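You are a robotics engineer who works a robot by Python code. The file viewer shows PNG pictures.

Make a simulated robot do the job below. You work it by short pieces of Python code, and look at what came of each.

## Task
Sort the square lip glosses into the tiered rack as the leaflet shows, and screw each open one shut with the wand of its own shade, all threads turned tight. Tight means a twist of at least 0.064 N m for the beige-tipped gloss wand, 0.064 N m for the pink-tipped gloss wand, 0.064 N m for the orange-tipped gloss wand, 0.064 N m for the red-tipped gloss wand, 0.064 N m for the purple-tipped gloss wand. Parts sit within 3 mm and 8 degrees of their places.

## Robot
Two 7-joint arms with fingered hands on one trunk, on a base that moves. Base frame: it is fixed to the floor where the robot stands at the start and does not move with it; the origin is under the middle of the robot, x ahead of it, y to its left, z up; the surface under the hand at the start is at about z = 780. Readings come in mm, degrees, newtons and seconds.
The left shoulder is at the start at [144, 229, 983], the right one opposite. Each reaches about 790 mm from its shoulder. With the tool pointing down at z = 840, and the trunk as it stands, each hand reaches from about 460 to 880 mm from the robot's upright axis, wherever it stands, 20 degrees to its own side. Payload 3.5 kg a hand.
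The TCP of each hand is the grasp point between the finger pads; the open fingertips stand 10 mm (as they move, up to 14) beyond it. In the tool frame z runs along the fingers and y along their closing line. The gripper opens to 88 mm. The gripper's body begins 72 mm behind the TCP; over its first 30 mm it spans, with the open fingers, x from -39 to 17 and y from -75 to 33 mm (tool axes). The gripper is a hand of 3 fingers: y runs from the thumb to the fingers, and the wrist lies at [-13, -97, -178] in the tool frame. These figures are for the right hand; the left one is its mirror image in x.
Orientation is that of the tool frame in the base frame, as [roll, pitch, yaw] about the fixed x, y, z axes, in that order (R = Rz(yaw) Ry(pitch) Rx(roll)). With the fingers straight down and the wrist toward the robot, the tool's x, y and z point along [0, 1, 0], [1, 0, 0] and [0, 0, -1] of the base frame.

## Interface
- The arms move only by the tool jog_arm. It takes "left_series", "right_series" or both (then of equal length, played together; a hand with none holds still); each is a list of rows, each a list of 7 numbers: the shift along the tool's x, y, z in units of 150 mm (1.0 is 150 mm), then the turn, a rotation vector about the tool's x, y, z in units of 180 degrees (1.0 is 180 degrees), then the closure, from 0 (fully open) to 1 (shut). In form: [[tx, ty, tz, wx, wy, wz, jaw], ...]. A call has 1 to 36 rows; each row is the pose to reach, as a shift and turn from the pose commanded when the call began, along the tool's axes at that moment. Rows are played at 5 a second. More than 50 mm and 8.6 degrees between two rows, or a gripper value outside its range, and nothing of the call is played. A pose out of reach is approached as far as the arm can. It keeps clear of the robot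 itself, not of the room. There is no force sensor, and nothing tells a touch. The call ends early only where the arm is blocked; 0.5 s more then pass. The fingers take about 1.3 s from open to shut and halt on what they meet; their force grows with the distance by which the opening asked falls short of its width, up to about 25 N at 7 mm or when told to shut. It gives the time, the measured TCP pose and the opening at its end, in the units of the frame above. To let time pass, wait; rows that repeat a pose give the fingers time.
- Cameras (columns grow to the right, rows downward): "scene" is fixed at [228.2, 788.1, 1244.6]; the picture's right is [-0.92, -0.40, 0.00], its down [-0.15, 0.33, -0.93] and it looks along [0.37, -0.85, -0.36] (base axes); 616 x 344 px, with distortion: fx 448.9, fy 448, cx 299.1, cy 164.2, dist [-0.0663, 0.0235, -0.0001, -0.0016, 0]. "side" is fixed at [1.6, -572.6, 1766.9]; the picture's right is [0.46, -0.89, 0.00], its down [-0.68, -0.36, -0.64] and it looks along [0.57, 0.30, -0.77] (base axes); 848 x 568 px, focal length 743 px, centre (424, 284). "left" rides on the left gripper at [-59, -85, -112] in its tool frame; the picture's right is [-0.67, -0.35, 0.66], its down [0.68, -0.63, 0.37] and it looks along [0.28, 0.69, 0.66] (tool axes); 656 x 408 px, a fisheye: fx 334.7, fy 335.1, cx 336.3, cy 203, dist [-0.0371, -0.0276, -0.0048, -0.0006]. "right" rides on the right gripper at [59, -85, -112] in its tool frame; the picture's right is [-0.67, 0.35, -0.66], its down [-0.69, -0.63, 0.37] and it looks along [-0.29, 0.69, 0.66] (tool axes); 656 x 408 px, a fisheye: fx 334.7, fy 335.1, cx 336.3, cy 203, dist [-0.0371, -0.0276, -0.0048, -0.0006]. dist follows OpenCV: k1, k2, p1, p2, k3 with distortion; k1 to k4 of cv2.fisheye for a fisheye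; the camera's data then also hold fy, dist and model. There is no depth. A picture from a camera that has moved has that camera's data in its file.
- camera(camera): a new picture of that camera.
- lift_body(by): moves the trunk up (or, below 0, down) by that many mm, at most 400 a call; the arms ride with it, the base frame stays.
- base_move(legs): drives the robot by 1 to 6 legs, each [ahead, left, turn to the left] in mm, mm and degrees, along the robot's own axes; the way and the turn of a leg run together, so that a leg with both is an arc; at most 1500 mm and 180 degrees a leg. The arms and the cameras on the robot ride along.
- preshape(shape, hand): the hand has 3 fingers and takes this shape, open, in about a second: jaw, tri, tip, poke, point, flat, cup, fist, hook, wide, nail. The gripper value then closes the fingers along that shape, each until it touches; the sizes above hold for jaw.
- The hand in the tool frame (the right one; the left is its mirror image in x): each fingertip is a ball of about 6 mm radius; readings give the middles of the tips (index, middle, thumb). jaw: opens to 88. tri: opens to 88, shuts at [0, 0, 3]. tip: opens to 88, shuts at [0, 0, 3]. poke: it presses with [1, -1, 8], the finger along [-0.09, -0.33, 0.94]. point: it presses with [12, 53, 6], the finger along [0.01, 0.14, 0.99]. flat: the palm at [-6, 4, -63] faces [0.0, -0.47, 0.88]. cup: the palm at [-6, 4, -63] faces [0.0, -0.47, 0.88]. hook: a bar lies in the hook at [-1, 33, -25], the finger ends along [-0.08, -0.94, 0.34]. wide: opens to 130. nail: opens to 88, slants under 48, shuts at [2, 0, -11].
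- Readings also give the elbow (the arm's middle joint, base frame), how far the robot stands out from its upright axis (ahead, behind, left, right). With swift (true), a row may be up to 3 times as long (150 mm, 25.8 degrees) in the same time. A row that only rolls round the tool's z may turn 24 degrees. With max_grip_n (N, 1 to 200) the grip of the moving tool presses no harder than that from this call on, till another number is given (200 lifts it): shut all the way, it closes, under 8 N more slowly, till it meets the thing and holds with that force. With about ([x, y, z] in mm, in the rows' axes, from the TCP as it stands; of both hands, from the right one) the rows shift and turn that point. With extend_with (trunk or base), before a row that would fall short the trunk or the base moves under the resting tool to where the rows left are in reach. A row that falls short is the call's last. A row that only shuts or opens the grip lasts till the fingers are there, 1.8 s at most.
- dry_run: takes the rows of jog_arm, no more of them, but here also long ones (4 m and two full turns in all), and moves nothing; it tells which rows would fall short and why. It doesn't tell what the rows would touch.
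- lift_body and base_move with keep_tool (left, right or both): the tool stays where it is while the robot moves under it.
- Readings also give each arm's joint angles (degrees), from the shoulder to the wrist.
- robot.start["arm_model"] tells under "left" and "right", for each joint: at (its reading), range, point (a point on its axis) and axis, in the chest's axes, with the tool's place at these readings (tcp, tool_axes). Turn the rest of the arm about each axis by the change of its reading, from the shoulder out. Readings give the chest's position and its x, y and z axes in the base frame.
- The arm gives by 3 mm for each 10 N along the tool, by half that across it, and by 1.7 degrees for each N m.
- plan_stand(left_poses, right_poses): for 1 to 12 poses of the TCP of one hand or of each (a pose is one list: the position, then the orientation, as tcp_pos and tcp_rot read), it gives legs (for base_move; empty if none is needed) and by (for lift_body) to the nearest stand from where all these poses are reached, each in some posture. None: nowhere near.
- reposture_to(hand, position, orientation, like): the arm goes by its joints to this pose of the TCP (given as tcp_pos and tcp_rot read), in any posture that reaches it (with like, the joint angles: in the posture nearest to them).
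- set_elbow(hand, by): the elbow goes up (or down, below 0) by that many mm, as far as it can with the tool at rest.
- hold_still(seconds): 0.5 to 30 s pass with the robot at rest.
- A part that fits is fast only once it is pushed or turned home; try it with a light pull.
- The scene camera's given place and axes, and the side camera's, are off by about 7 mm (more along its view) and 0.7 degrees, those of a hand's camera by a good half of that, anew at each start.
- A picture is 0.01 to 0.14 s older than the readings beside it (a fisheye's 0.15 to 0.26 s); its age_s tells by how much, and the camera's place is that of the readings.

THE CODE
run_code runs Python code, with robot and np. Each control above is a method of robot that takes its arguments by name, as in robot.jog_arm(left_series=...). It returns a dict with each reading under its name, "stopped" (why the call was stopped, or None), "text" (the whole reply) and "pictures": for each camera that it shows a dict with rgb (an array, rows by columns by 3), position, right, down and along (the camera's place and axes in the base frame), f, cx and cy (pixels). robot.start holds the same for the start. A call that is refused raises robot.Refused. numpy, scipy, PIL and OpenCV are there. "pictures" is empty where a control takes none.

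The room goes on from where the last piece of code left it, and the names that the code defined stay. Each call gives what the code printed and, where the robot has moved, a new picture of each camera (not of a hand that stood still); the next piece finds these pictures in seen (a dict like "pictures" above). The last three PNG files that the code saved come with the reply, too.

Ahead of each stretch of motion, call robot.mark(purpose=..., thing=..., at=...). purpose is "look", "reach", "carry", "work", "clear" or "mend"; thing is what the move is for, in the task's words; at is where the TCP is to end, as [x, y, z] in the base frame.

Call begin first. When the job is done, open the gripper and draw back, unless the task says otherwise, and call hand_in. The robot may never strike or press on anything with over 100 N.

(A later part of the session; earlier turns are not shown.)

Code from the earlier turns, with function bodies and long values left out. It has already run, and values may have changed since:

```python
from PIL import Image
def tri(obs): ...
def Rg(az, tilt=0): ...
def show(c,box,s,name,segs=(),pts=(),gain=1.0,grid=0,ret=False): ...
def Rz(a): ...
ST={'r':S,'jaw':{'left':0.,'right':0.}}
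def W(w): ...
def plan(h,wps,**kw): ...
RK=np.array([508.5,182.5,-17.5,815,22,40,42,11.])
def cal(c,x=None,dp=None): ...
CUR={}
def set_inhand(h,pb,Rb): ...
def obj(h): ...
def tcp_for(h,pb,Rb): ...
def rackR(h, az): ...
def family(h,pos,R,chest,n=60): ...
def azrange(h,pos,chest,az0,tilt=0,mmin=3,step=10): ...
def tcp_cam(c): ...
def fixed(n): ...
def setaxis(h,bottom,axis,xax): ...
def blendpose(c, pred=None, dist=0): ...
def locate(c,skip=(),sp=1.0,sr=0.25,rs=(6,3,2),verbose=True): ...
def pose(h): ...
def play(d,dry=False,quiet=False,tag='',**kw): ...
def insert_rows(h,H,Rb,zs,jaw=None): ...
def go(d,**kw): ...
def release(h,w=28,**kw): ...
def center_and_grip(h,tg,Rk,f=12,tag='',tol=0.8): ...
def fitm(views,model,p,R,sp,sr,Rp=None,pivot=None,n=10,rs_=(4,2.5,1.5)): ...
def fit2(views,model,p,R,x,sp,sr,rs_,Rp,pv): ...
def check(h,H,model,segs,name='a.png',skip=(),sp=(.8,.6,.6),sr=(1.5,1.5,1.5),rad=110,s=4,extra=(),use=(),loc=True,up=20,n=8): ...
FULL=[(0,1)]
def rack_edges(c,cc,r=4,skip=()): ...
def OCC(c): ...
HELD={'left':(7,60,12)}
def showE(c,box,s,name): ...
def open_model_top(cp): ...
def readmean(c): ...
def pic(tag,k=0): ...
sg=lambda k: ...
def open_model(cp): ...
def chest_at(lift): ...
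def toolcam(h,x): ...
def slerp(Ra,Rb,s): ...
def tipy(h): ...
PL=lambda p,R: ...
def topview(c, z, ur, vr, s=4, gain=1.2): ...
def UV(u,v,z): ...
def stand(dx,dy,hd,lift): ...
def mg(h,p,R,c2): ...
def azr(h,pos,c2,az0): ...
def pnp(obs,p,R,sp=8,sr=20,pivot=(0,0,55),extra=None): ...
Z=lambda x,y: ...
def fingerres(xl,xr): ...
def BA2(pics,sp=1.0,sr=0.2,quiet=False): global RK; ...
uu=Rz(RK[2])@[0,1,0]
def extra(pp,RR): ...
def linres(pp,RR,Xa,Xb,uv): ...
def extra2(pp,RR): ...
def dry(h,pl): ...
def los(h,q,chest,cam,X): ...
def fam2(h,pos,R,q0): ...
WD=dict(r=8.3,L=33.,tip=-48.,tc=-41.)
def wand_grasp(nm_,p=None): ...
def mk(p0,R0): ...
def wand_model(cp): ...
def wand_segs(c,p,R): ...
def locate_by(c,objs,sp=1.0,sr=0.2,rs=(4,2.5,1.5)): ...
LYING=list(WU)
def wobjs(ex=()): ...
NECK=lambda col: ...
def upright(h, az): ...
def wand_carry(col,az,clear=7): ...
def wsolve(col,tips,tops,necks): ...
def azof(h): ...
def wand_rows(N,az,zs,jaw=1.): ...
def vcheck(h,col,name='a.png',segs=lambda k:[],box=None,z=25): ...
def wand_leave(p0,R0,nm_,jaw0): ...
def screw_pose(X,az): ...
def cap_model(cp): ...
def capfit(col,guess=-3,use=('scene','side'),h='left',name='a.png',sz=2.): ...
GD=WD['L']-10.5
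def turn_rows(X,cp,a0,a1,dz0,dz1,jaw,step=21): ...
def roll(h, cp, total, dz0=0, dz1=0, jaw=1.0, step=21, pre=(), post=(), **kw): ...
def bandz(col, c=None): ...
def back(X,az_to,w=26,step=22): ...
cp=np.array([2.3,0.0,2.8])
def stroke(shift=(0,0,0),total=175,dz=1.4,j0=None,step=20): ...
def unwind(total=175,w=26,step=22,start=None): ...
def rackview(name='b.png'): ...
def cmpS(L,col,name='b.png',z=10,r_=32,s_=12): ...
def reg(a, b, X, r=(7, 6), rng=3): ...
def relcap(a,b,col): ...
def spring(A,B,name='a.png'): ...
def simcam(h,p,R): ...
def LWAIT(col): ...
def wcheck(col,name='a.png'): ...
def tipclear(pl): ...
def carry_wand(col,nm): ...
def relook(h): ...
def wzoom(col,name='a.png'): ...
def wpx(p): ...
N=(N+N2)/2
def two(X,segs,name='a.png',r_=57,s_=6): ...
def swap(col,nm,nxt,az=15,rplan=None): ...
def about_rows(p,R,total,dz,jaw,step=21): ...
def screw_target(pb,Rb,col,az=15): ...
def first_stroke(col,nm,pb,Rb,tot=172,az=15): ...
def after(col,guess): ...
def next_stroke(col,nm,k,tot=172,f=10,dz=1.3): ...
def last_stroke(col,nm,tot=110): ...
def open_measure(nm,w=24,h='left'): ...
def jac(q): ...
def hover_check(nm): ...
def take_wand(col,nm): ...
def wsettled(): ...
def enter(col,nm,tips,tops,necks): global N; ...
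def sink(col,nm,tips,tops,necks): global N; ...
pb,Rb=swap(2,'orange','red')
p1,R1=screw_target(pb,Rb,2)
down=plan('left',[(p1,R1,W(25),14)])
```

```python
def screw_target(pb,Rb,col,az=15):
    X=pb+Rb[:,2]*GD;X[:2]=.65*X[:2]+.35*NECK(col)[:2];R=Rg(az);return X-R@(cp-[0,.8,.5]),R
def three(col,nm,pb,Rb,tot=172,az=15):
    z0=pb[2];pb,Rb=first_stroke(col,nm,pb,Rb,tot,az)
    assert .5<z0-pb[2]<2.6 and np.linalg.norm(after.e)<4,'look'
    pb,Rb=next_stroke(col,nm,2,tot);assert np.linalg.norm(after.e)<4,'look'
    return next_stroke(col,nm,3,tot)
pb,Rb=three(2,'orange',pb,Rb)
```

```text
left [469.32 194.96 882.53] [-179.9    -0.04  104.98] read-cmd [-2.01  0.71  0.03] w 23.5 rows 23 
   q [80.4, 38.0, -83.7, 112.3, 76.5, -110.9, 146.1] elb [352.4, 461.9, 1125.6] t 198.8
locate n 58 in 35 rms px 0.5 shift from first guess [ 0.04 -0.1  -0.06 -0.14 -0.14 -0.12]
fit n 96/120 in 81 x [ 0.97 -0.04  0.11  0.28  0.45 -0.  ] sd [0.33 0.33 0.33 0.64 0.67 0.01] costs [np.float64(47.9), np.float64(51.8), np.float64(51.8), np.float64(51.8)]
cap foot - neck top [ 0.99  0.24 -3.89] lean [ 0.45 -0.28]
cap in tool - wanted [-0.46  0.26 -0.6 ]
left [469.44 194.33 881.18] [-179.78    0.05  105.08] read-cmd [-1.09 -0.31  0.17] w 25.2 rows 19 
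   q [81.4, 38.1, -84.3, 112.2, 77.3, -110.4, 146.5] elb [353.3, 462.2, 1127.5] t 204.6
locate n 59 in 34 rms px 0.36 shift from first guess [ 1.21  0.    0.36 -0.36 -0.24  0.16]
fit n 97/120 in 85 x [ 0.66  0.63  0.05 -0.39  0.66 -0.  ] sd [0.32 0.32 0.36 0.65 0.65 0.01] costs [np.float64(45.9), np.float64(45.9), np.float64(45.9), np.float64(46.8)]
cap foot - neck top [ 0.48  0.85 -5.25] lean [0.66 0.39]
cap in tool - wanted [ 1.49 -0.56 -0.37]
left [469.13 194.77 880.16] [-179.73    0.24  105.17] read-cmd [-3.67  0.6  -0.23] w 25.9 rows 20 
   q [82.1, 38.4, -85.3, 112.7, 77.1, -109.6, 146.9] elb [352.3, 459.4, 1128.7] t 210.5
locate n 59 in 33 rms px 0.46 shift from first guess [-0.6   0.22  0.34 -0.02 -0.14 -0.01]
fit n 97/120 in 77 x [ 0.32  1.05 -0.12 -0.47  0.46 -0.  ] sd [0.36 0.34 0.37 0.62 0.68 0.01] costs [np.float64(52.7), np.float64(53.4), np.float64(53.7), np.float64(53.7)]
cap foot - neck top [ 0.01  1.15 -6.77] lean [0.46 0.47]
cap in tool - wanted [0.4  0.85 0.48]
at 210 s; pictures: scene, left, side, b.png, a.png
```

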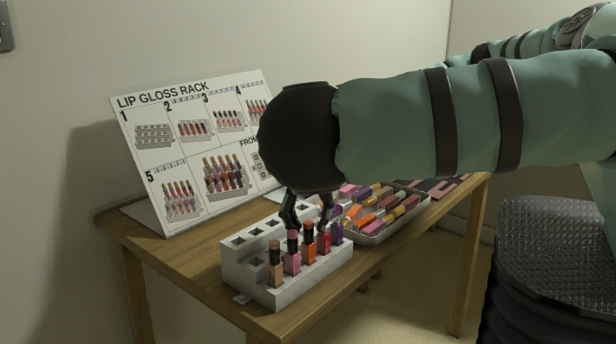

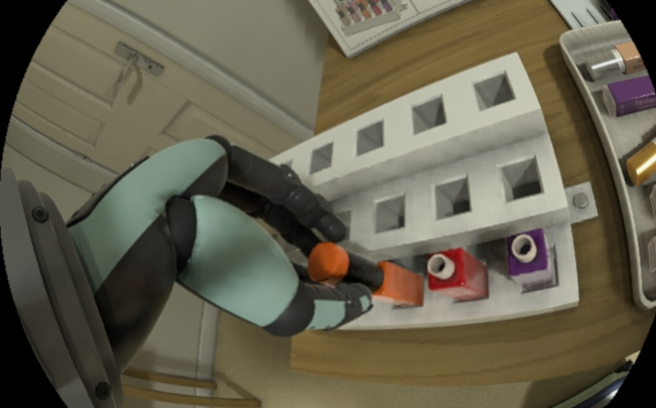

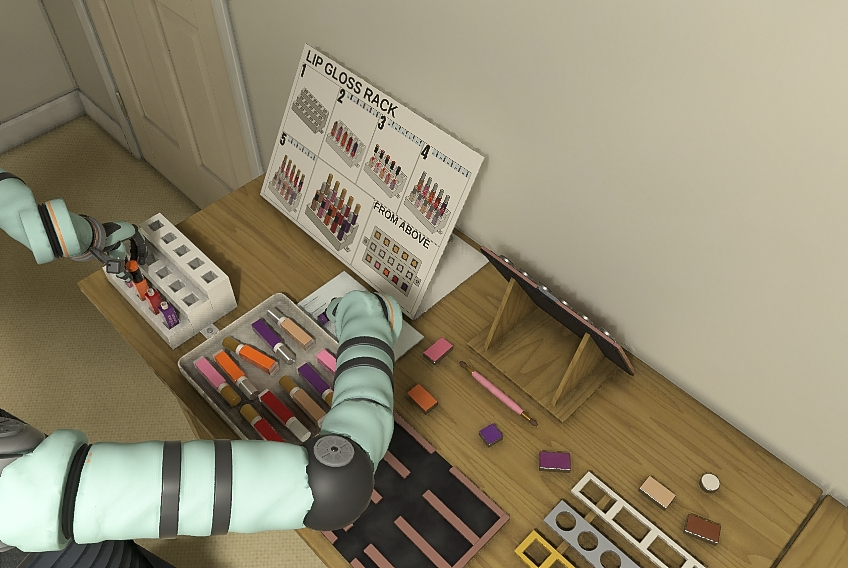

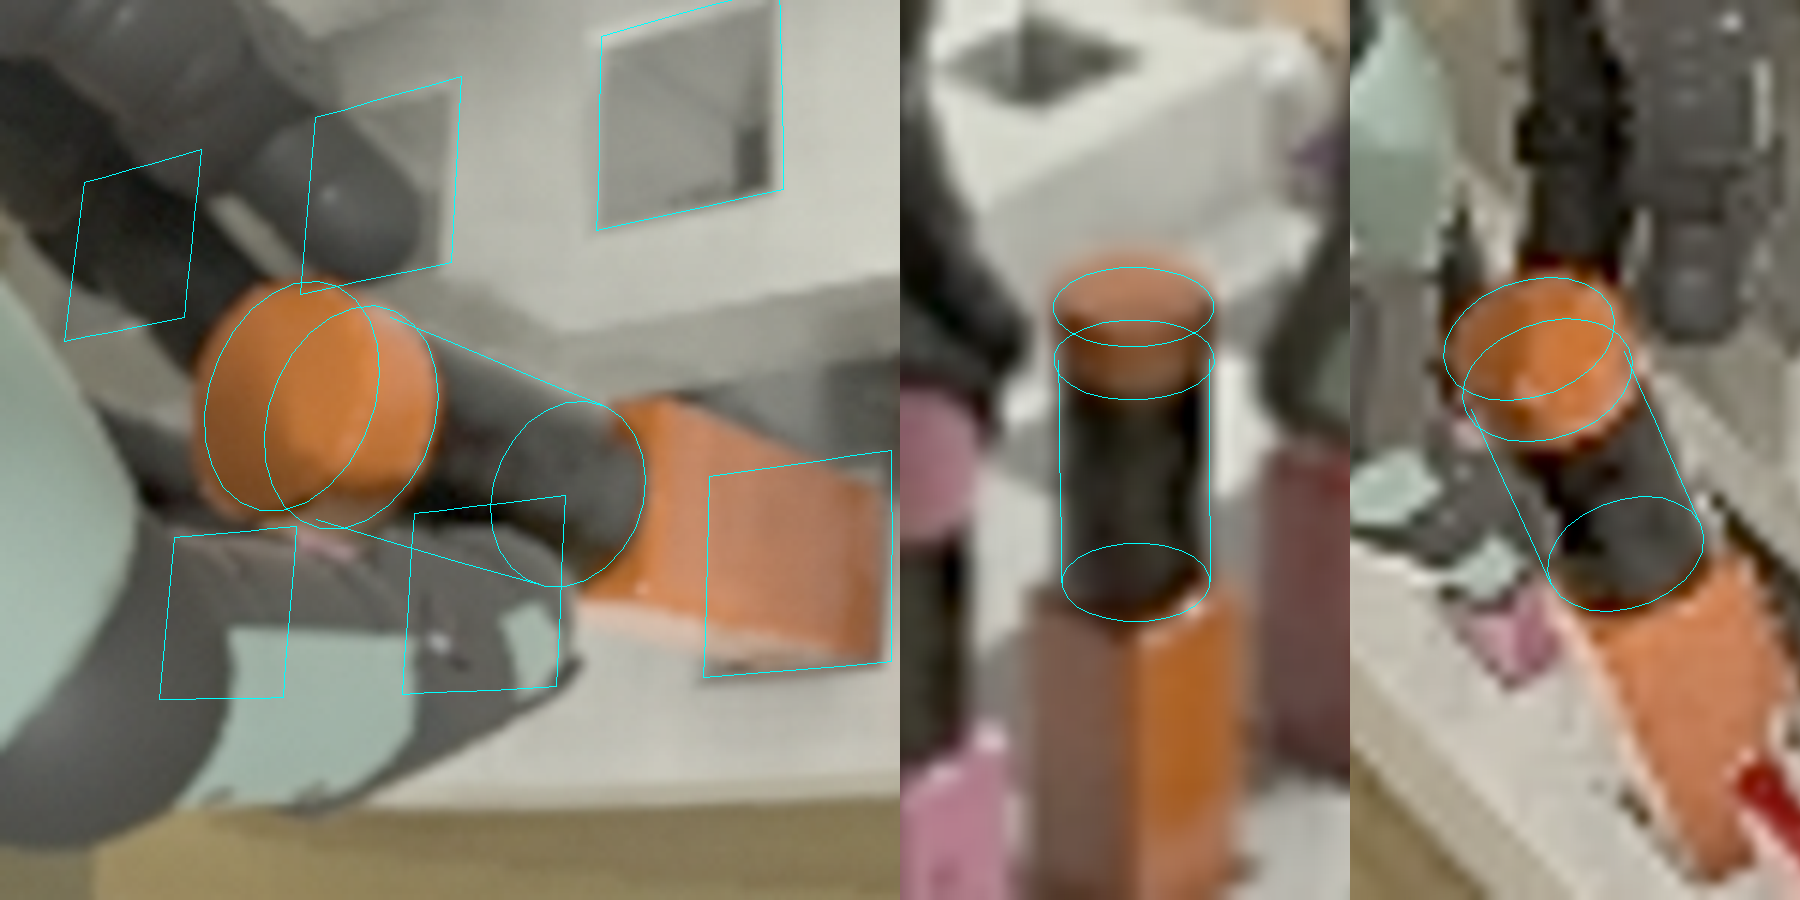

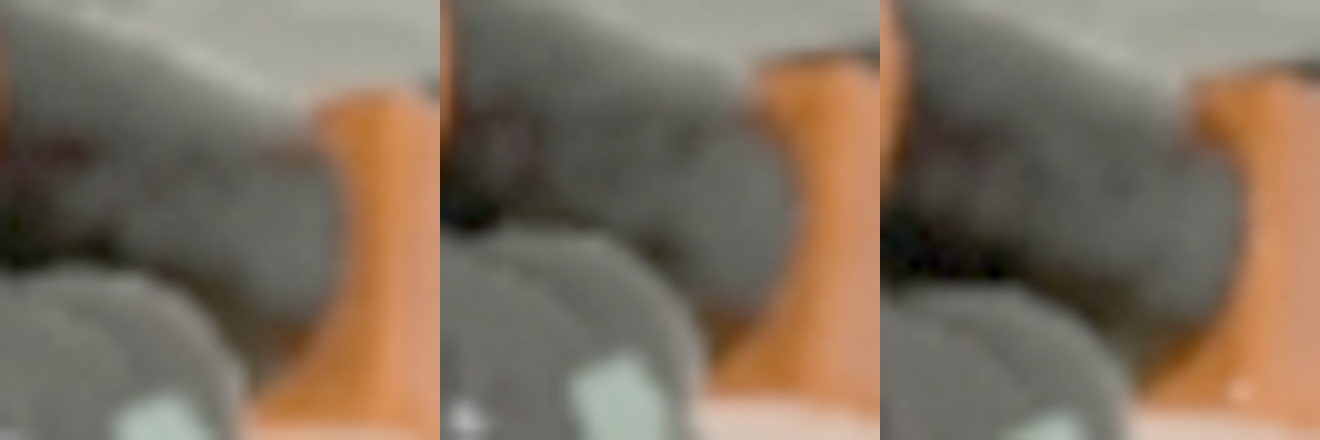

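```python
def last_stroke(col,nm,tot=110,f=16):
    sh=np.clip(after.e*.6,-1.5,1.5);sh=sh if np.linalg.norm(sh)>.7 else (0,0,0)
    rows=stroke(sh,total=tot,dz=.3,step=19);robot.mark(purpose='work',thing=nm+'-tipped gloss wand',at=list(rows[-1][0]))
    r=go({'left':rows},max_grip_n=f,tag=nm+' last');print('tips',r['left_fingertips'])
    A,B=open_measure(nm);o=Image.new('RGB',(1800,600))
    for k,c in enumerate([A[-1],B[-1]]): o.paste(show(c,(260,205,440,325),5,'',gain=1.8,ret=True),(900*k,0))
    o.save('a.png');return A,B
A3,B3=last_stroke(2,'orange',114,12)
```

```text
left [464.32 198.43 880.23] [179.79   0.43  -8.94] read-cmd [-2.    1.13 -0.12] w 12.2 rows 7 
   q [78.6, 49.4, -81.4, 92.8, 129.0, -56.6, -38.7] elb [331.9, 520.2, 1138.7] t 212.9
tips [[-5.1, 9.6, 2.6], [10.3, 11.5, 3.3], [-2.4, -9.9, 2.2]]
[[-4.9, 18.6, 3.2], [9.4, 17.6, 2.6], [-1.3, -18.0, 2.3]] [ 0.1  0.   0.   0.   0.  -0.1  0.1]
n 317 med px 0.11243274534268721 tcp shift [0.39 0.54 0.24] turn deg x100 [16.37 -2.83  3.57] sd [0.73 0.53 0.58] twist Nm -0.021
load deflection in tool axes: mm [-0.3   0.59  0.24] deg x100 [-16.58  -0.25   3.72]
at 215 s; pictures: scene, left, side, a.png
```

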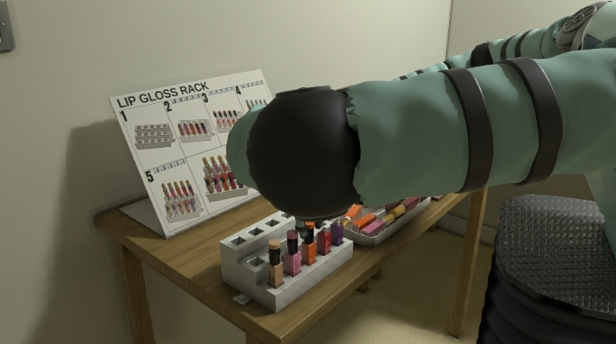

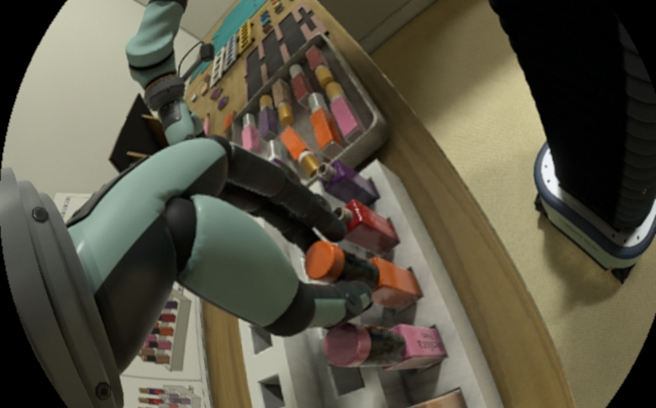

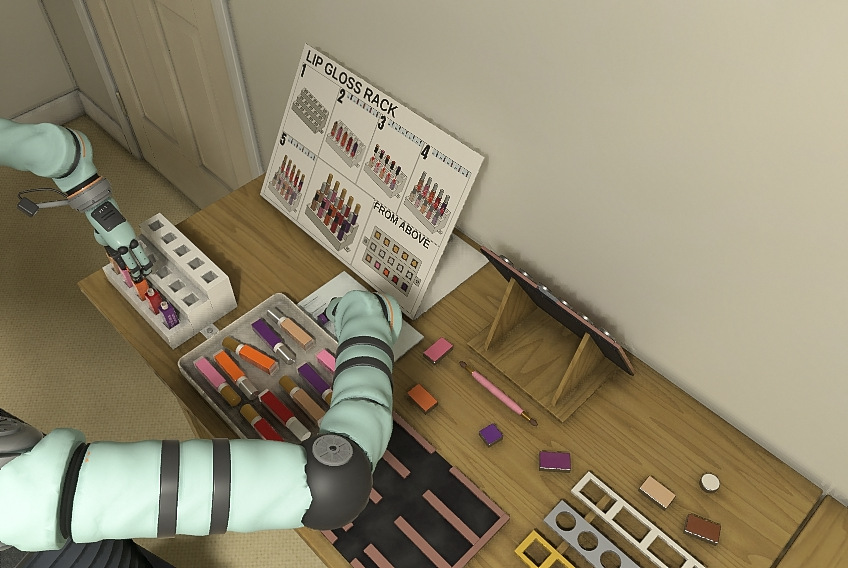

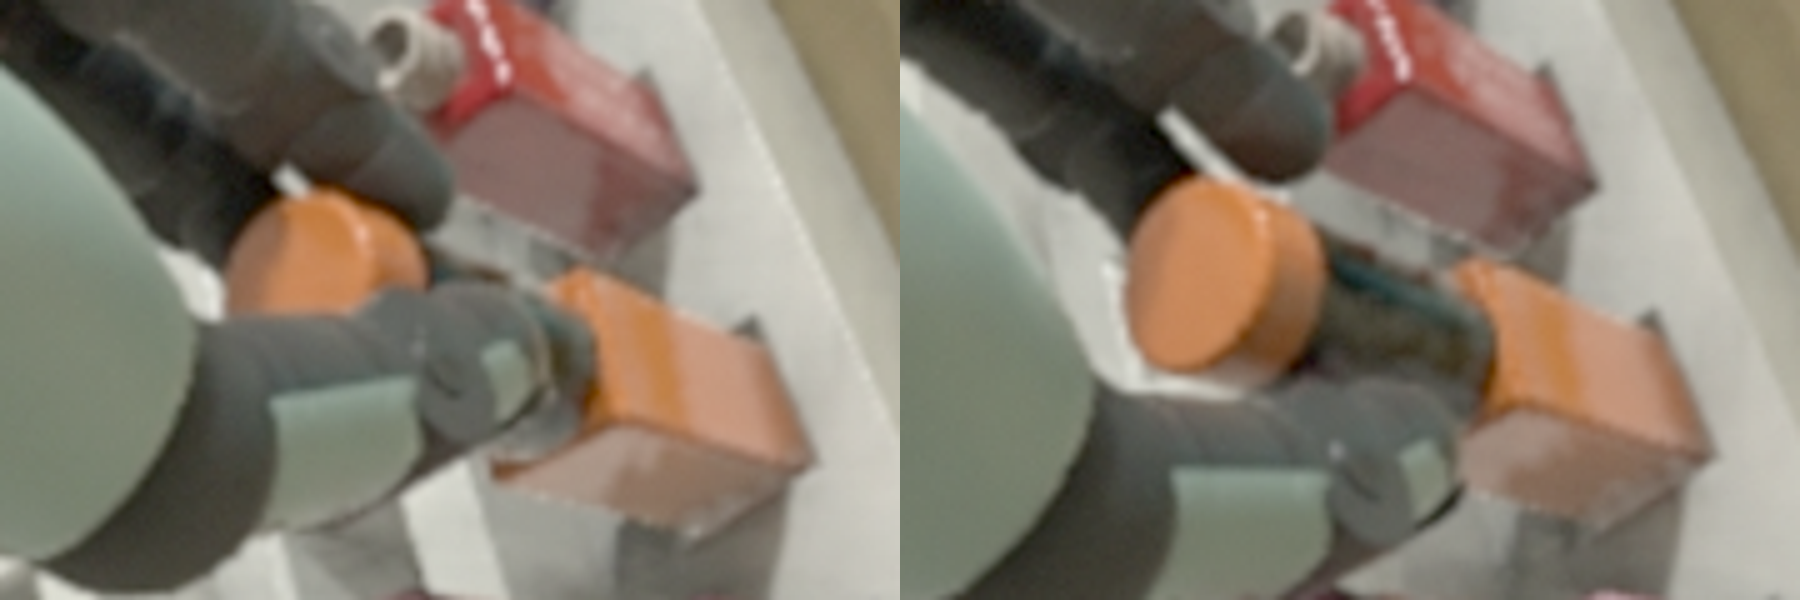

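```python
def again(col,nm,back,tot,f=16,w=24):
    locate(CUR['left'],skip=FULL)
    p,R=pose('left');rows=about_rows(p,R,-back,0,W(w),22);rows+=[(*rows[-1][:2],1.)];rows+=about_rows(*rows[-1][:2],tot,.2,1.,19)
    robot.mark(purpose='work',thing=nm+'-tipped gloss wand',at=list(rows[-1][0]))
    r=go({'left':rows},max_grip_n=f,tag=nm+' again');print('tips',r['left_fingertips'])
    A,B=open_measure(nm);o=Image.new('RGB',(1800,600))
    for k,c in enumerate([A[-1],B[-1]]): o.paste(show(c,(260,205,440,325),5,'',gain=1.8,ret=True),(900*k,0))
    o.save('a.png');return A,B
A4,B4=again(2,'orange',110,110)
```

```text
locate n 13 in 10 rms px 0.17 shift from first guess [ 0.26  0.08  0.27 -0.07 -0.1   0.13]
left [464.81 199.   880.4 ] [179.73   0.44  -8.83] read-cmd [ 0.54 -1.37 -0.58] w 5.7 rows 12 
   q [79.4, 49.8, -82.1, 93.3, 129.3, -55.7, -38.9] elb [331.1, 516.8, 1140.2] t 218.3
tips [[-5.4, 14.8, 4.8], [9.5, 2.2, 0.4], [-13.0, -1.5, -1.2]]
[[-4.3, 18.1, 2.3], [8.9, 18.8, 4.3], [-0.8, -19.2, 2.4]] [ 0.1  0.  -0.2  0.  -0.1  0.   0.3]
n 356 med px 0.16580573020090128 tcp shift [-1.25  0.16 -0.24] turn deg x100 [ 11.85  29.34 -72.62] sd [0.78 0.63 0.68] twist Nm 0.427
load deflection in tool axes: mm [ 1.26 -0.03 -0.25] deg x100 [ -7.86  31.31 -72.34]
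at 220 s; pictures: scene, side, a.png
```

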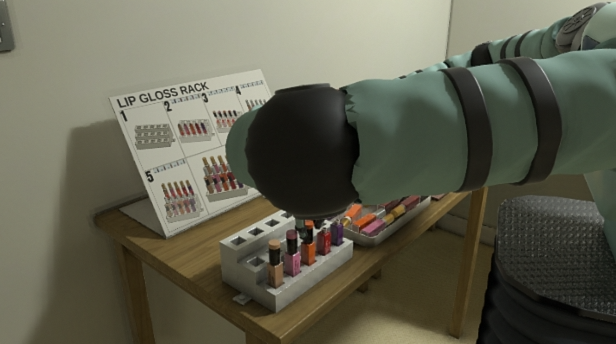

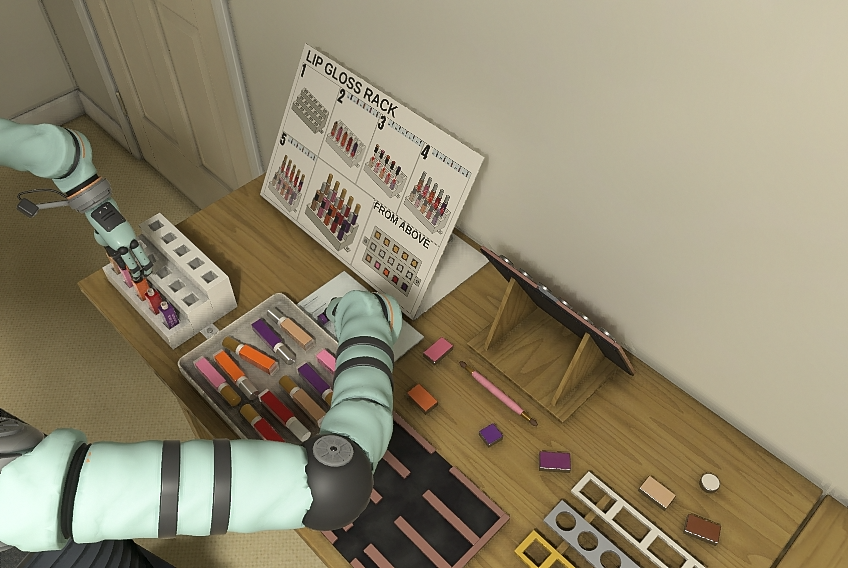

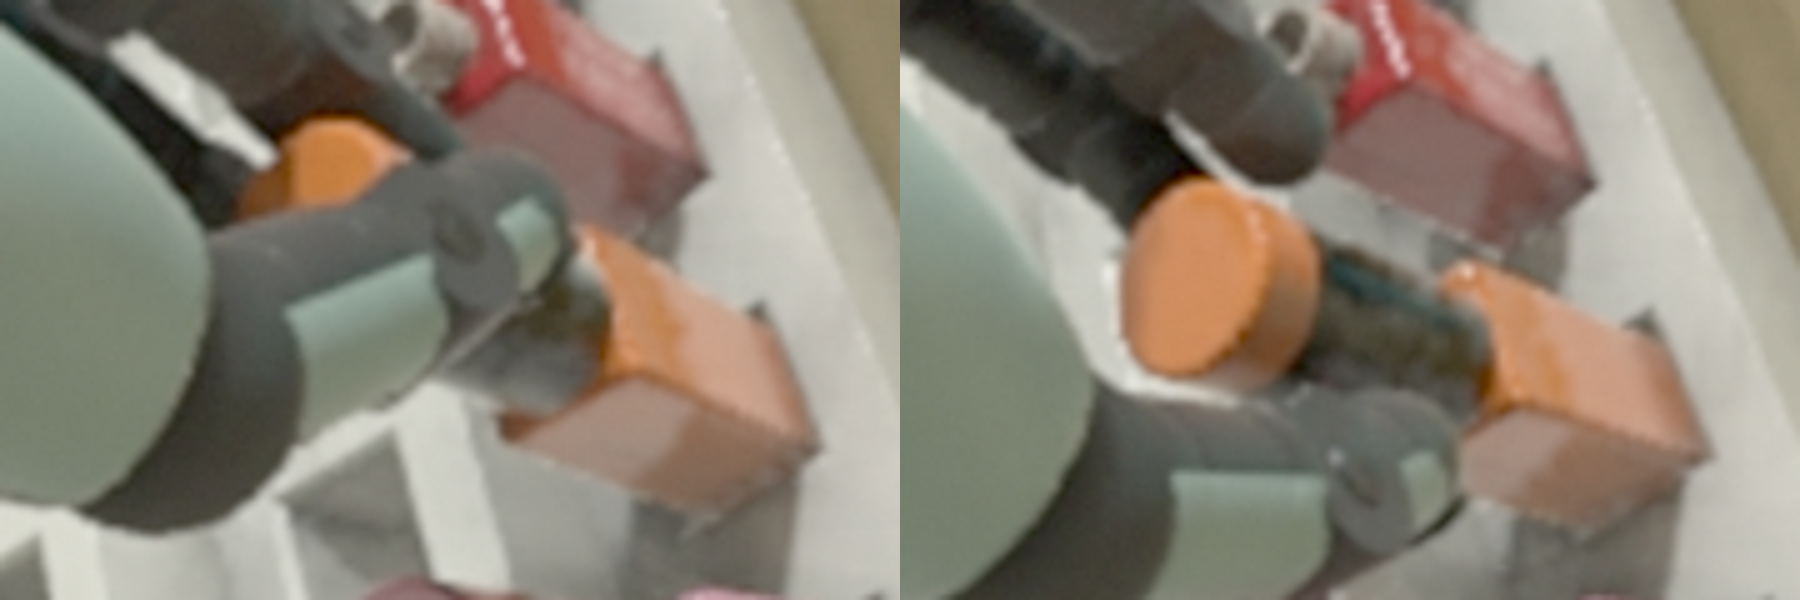

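```python
locate(CUR['left'],skip=FULL);p0,R0=pose('left');p1,R1=screw_pose(NECK(0)+[0,0,27.5+20],20)
pl=plan('left',[(p0+[0,0,27],None,None,16),(p0+[0,0,36]+uu*10,slerp(R0,R1,.14),None),(p1+[0,0,5]-uu*6,slerp(R0,R1,.9),W(25)),(p1,R1,None,15)],blend=8,w=8.2)
robot.mark(purpose='reach',thing='beige-tipped gloss wand',at=list(p1))
go({'left':pl},tag='over beige again');pb,Rb=capfit(0,-7.2)
```

```text
locate n 13 in 8 rms px 0.19 shift from first guess [-0.09  0.37 -0.06 -0.01 -0.02  0.07]
left [494.57 270.77 911.64] [179.97   0.06 109.81] read-cmd [1.3  0.3  1.41] w 25.3 rows 18 
   q [92.5, 51.6, -95.1, 115.7, 77.9, -95.6, 142.6] elb [333.0, 507.9, 1202.1] t 223.6
locate n 77 in 49 rms px 0.32 shift from first guess [ 0.15 -0.28 -0.33  0.05 -0.18 -0.23]
fit n 102/120 in 91 x [ 1.18  0.26 -0.18 -0.75 -0.22 -0.  ] sd [0.3  0.31 0.33 0.63 0.6  0.01] costs [np.float64(40.6), np.float64(40.6), np.float64(40.7), np.float64(40.7)]
cap foot - neck top [ 1.    0.66 -7.38] lean [-0.22  0.75]
at 224 s; pictures: scene, left, side, a.png
```

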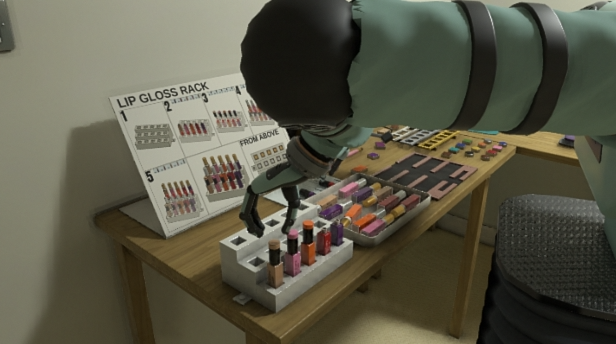

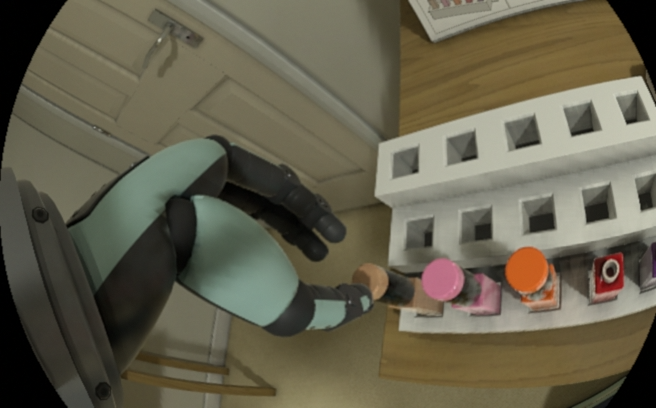

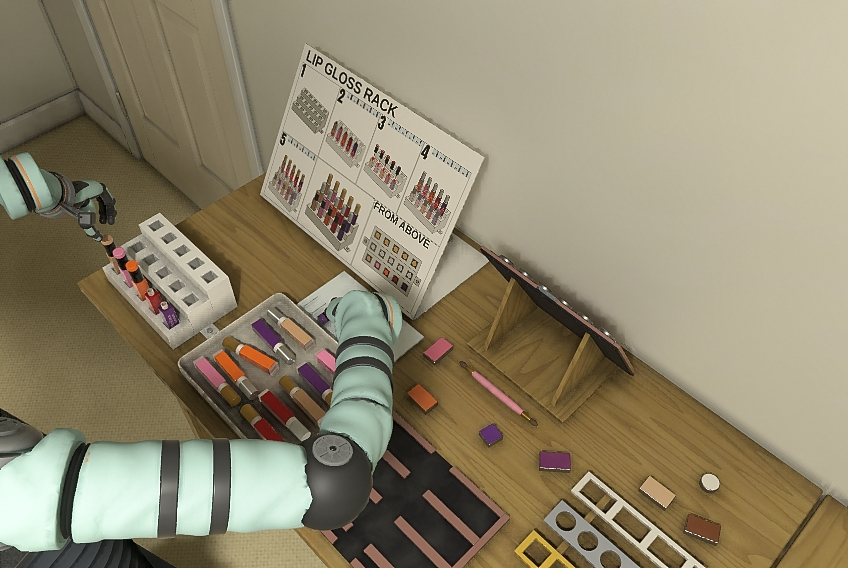

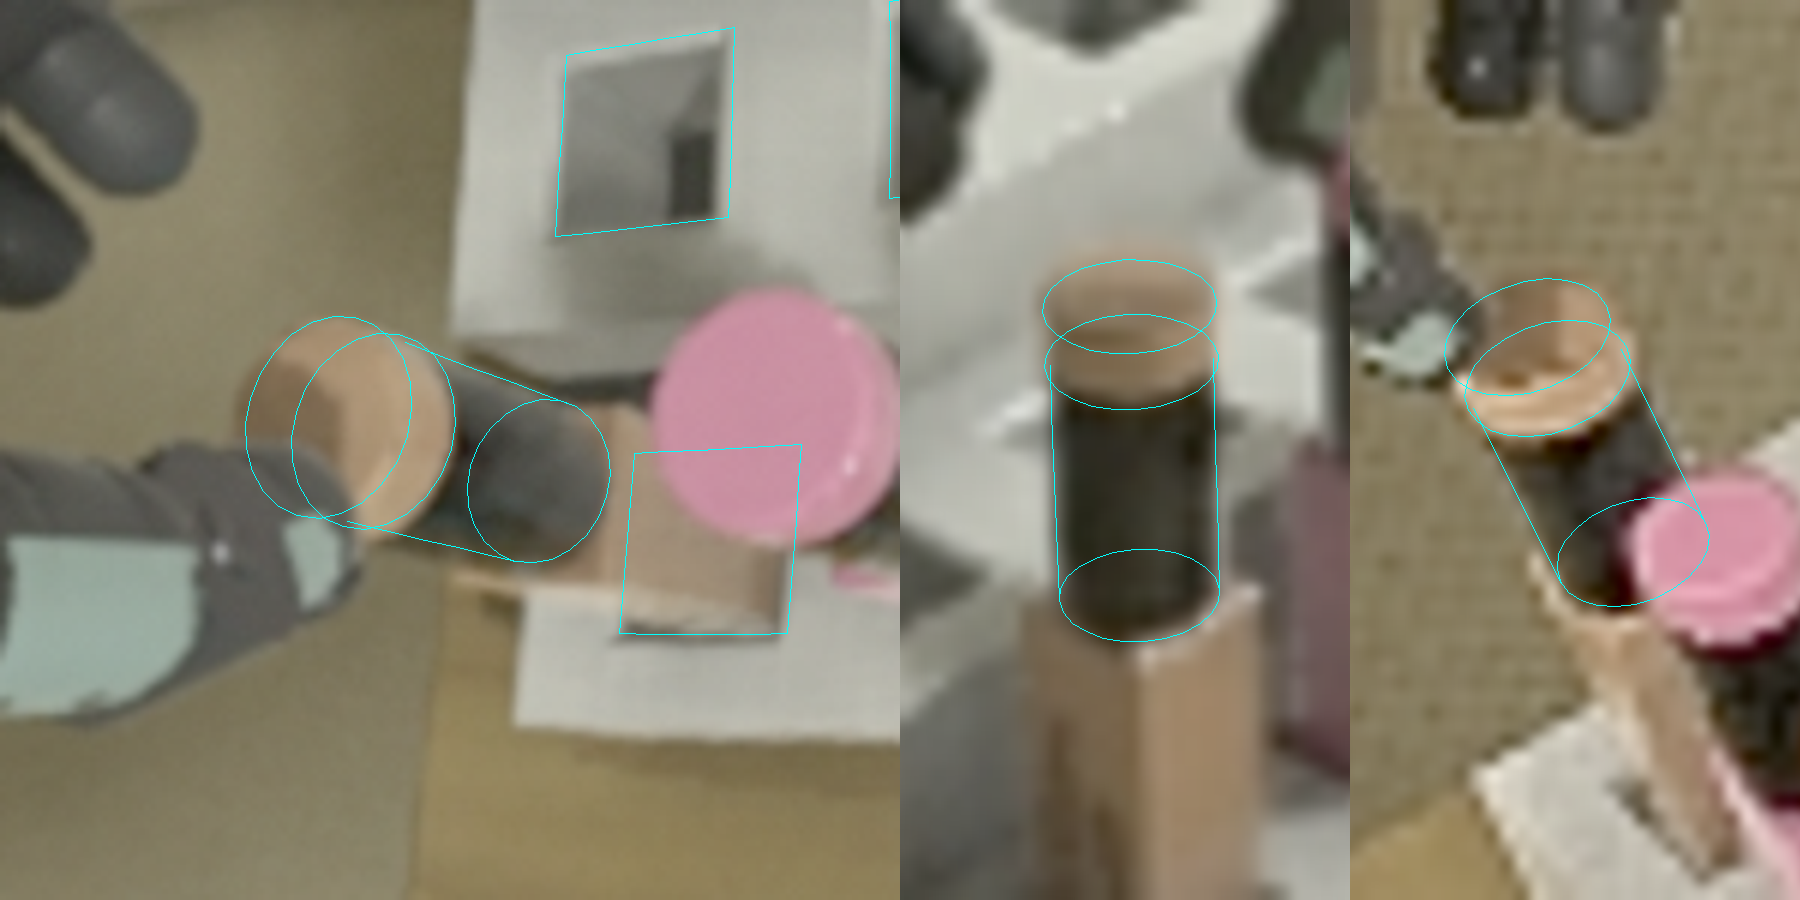

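```python
p1,R1=screw_target(pb,Rb,0,20);p1=p1+R1@[0,-.5,0]+[0,0,.8];rows=plan('left',[(p1,R1,W(25),14)])+[(p1,R1,1.)]+about_rows(p1,R1,85,.1,1.,17)
robot.mark(purpose='work',thing='beige-tipped gloss wand',at=list(rows[-1][0]))
r=go({'left':rows},max_grip_n=16,tag='beige again');print('tips',r['left_fingertips'])
A5,B5=open_measure('beige',23);o=Image.new('RGB',(1800,600))
for k,c in enumerate([A5[-1],B5[-1]]): o.paste(show(c,(260,205,440,325),5,'',gain=1.8,ret=True),(900*k,0))
o.save('a.png')
```

```text
left [490.25 270.78 879.07] [-179.94   -0.02   25.06] read-cmd [-1.42 -1.52 -0.87] w 5.2 rows 10 
   q [92.2, 62.3, -105.3, 103.9, 107.8, -24.9, -8.1] elb [306.3, 557.0, 1211.6] t 226.8
tips [[-5.2, 4.0, 2.5], [10.9, 6.6, 2.4], [-6.8, -3.3, 0.1]]
[[-4.9, 17.8, 2.4], [8.4, 17.5, 3.1], [-0.1, -17.5, 1.7]] [-0.3  0.1  0.4 -0.3  0.8 -0.5 -0.8]
n 400 med px 0.15492328637323283 tcp shift [0.9  1.22 0.41] turn deg x100 [-21.41   0.53 -72.41] sd [1.12 0.77 0.9 ] twist Nm 0.426
load deflection in tool axes: mm [-1.34  0.72  0.41] deg x100 [ 19.16   9.56 -72.41]
at 228 s; pictures: scene, left, side, a.png
```

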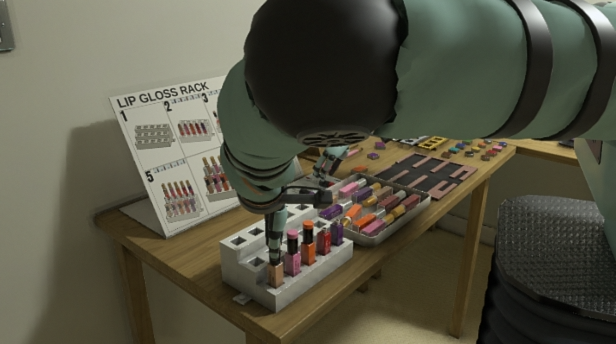

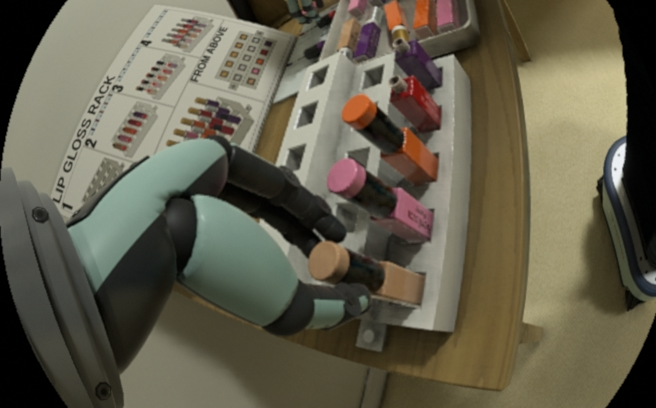

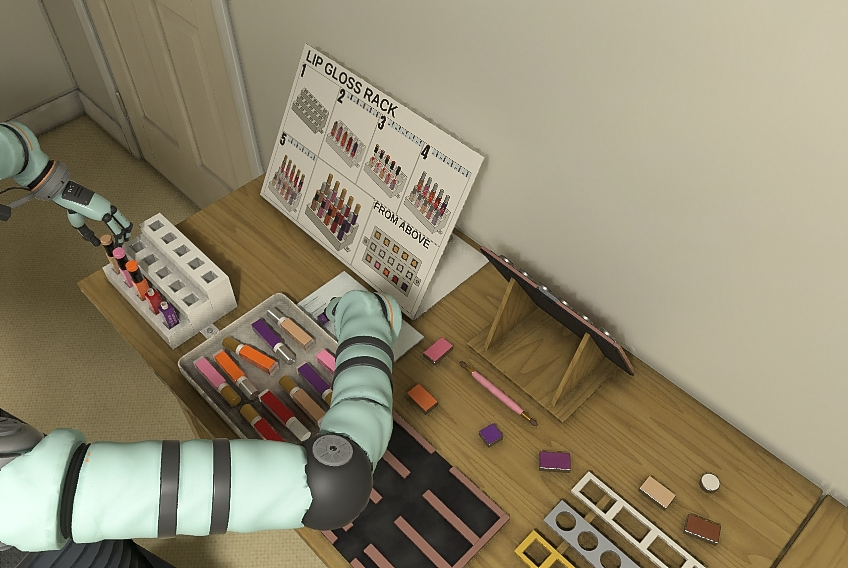

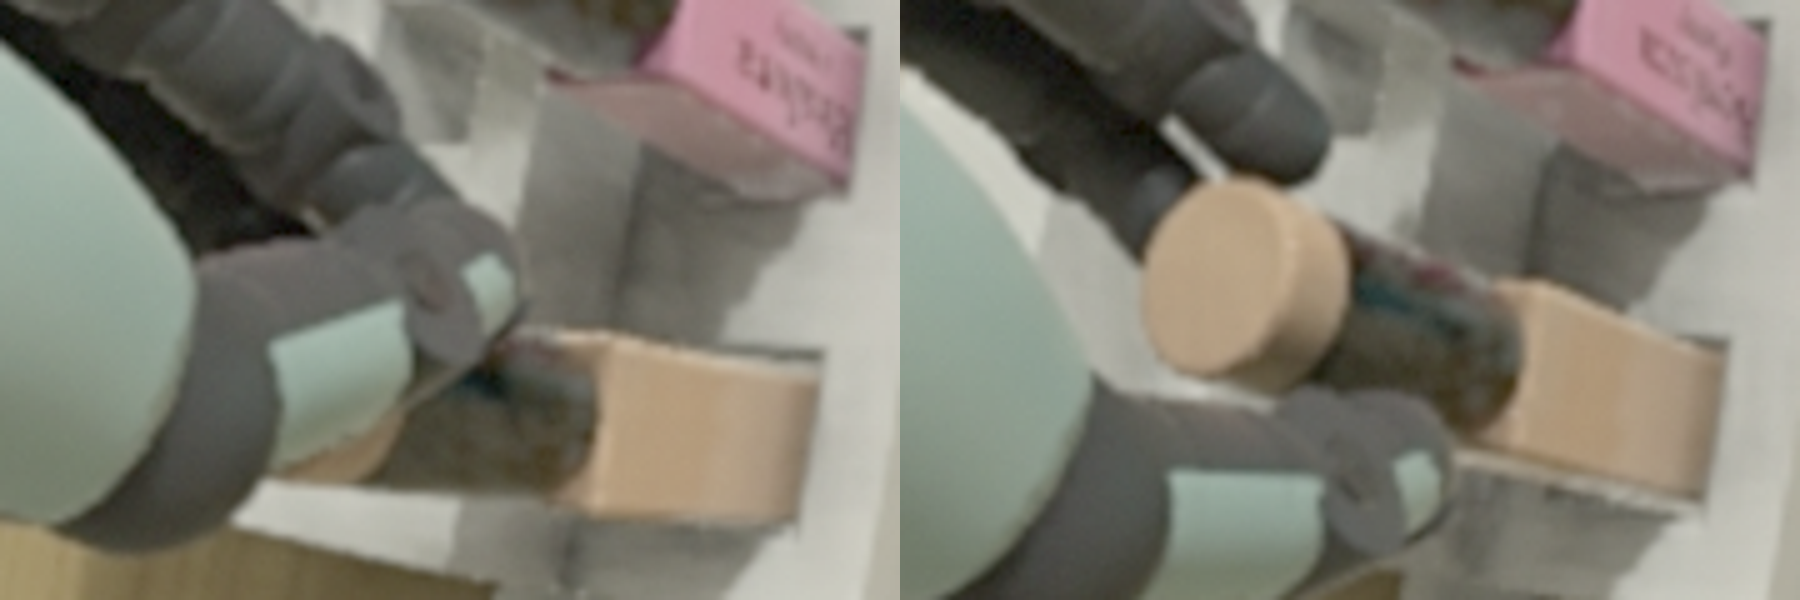

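```python
pb,Rb=capfit(0,-7.2,name='b.png');hover_check('red')
```

```text
locate n 29 in 24 rms px 0.14 shift from first guess [ 0.1  -0.22  0.11 -0.09 -0.1  -0.  ]
fit n 94/120 in 72 x [ 0.62  0.14  0.56  0.49 -0.4   0.  ] sd [0.36 0.34 0.34 0.67 0.7  0.01] costs [np.float64(53.5), np.float64(53.8), np.float64(53.8), np.float64(54.2)]
cap foot - neck top [ 0.53  0.27 -6.64] lean [-0.4  -0.49]
locate_by n 49 in 36 shift [-0.   -1.67 -0.12 -0.07 -0.01 -0.05]
[ 564.84 -156.48  818.88] [ 563.91 -155.73  796.07]
at 228 s; pictures: b.png, a.png
```

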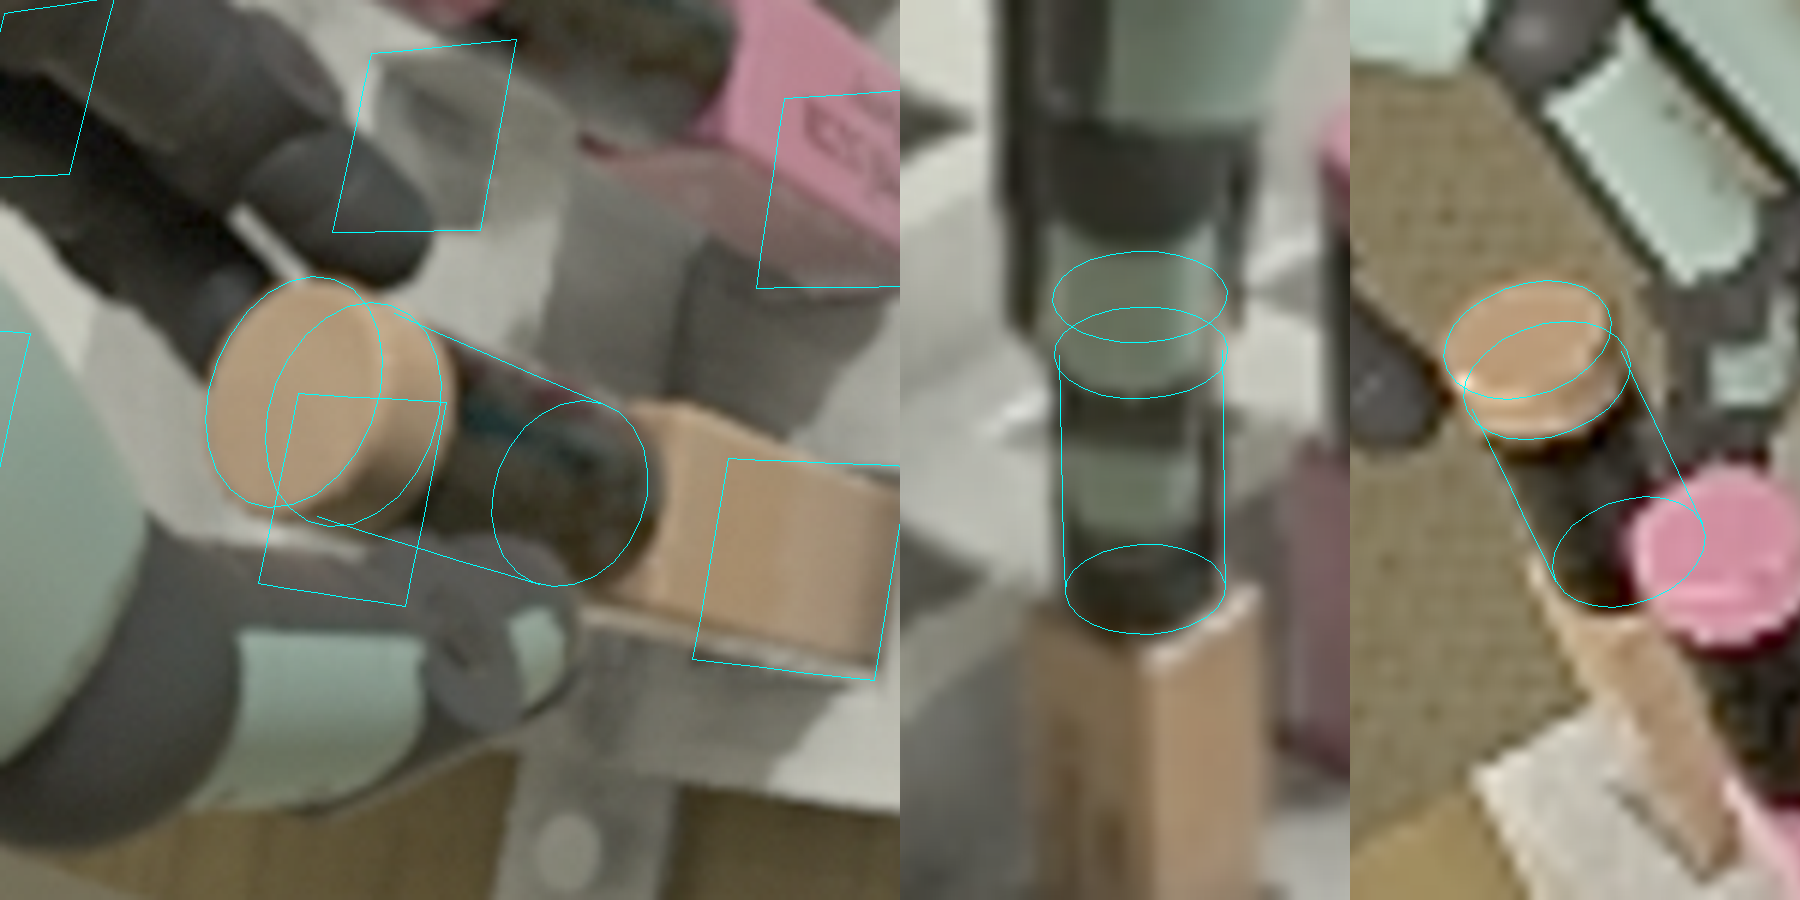

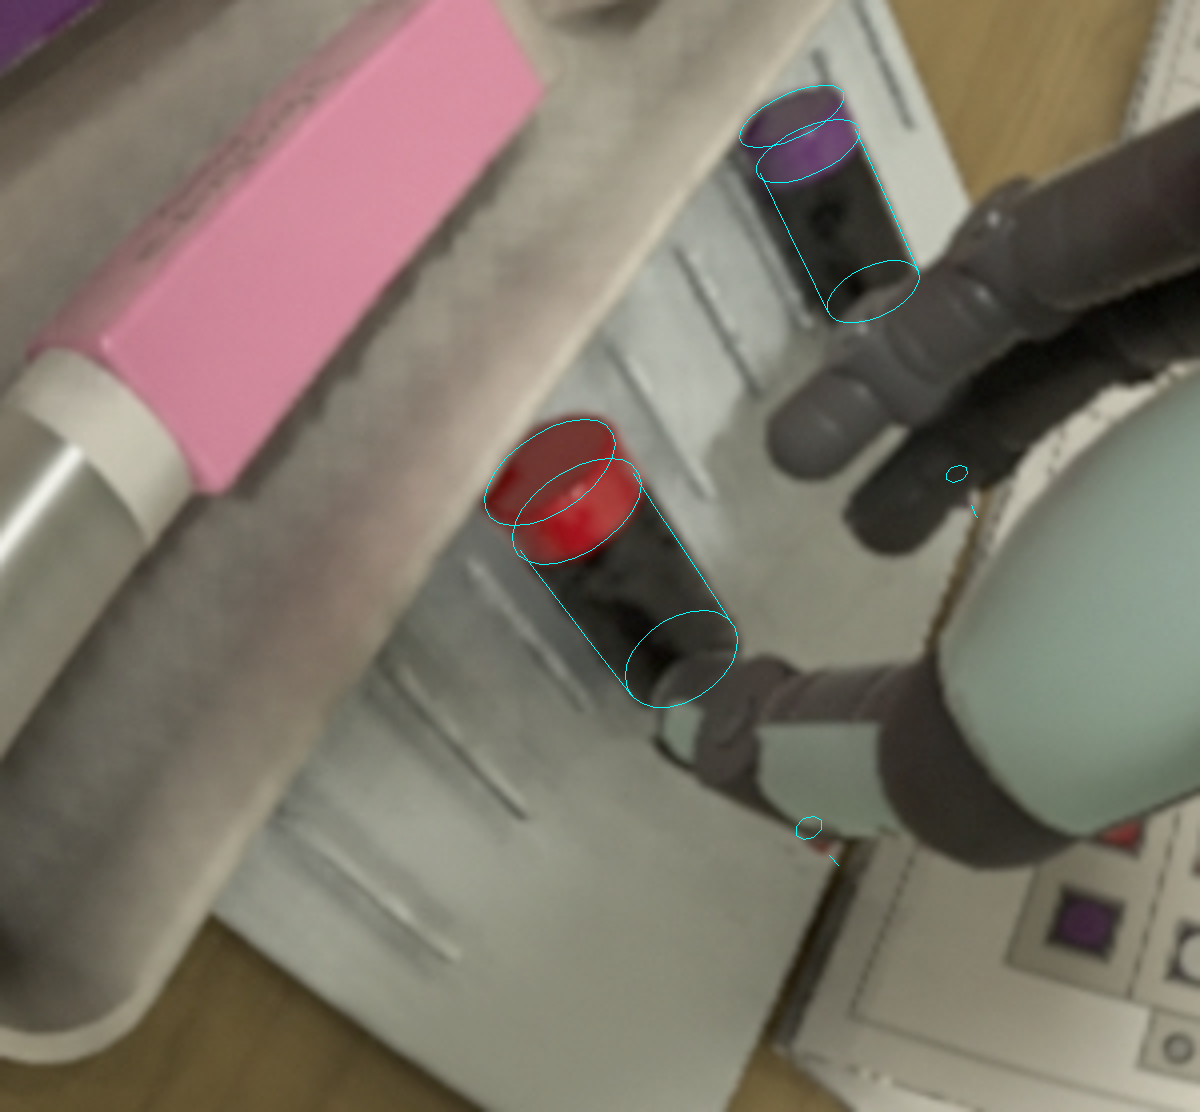

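```python
def take_wand(col,nm):
    locate(CUR['left'],skip=FULL);p0,R0=pose('left');pw,Rw=LWAIT(col);q=p0+.2*(pw-p0);q[2]=p0[2]+37
    pl=plan('left',[(p0+[0,0,27],None,None,16),(q,slerp(R0,Rw,.2),None),(pw,Rw,None,28)],blend=8,w=8)
    tg,Rk=wand_grasp(nm);tg=tg-[0,0,.2]
    pr=plan('right',[(tg,Rk,None,10)]);n=max(len(pl),len(pr));pr=[(*pose('right'),ST['jaw']['right'])]*(n-len(pr))+pr+[(tg,Rk,1.)]
    robot.mark(purpose='reach',thing=nm+'-tipped gloss wand',at=list(tg))
    r=go({'left':pl,'right':pr},max_grip_n=8,tag=nm+' wand held');print(r['right_fingertips'])
    LYING.remove(nm);c=CUR['right'];cc=cal(c);wsettled();HELD['right']=(0,30,10);locate(CUR['left'],skip=FULL)
    show(cc,(200,160,440,400),3,'b.png',wand_segs(cc,*obj('right')),gain=1.3);return r['right_grip_width']
def wsettled(): setaxis('right',(-14.7,-.3,10.),(88.6,1.5,-46.3),(0,1,0))
w=take_wand(3,'red');assert 11<w<16.5
carry_wand(3,'red');wzoom(3)
```

```text
locate n 29 in 24 rms px 0.14 shift from first guess [ 0.1  -0.22  0.11 -0.09 -0.1  -0.  ]
left [488.2  258.43 920.71] [-179.71    0.01   64.94] read-cmd [ 0.22 -0.29  1.03] w 24.2 rows 10 
   q [99.4, 61.8, -104.5, 118.5, 62.4, -50.8, 88.8] elb [308.3, 545.7, 1237.9] t 231.4
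right [ 563.99 -155.18  796.41] [179.74  22.04 162.41] read-cmd [0.22 1.61 1.59] w 12.3 rows 10 
   q [49.1, 63.8, -60.1, 82.6, 108.6, -35.9, -58.8] elb [232.3, -331.8, 1072.7] t 231.4
[[4.5, 12.1, 4.5], [-9.3, 13.7, 3.2], [0.2, -13.1, 1.5]]
locate n 64 in 45 rms px 0.41 shift from first guess [ 0.21 -0.43 -0.37 -0.03 -0.16 -0.01]
tip clearance 18.744026504110366
right [457.38 157.12 933.95] [178.24 -62.42 113.41] read-cmd [ 0.25  0.55 -0.89] w 12.0 rows 17 
   q [71.2, 53.6, -84.6, 105.6, 121.8, -2.0, 24.0] elb [307.3, -268.3, 1112.5] t 235.9
locate n 49 in 35 rms px 0.37 shift from first guess [ 0.44 -0.05 -0.68 -0.03 -0.03  0.03]
locate n 16 in 11 rms px 0.54 shift from first guess [ 0.48  0.82  0.75  0.1  -0.11  0.11]
tip-neck [0.24 1.9  7.2 ] lean [-0.03 -0.12]
at 236 s; pictures: scene, right, left, side, b.png, a.png
```

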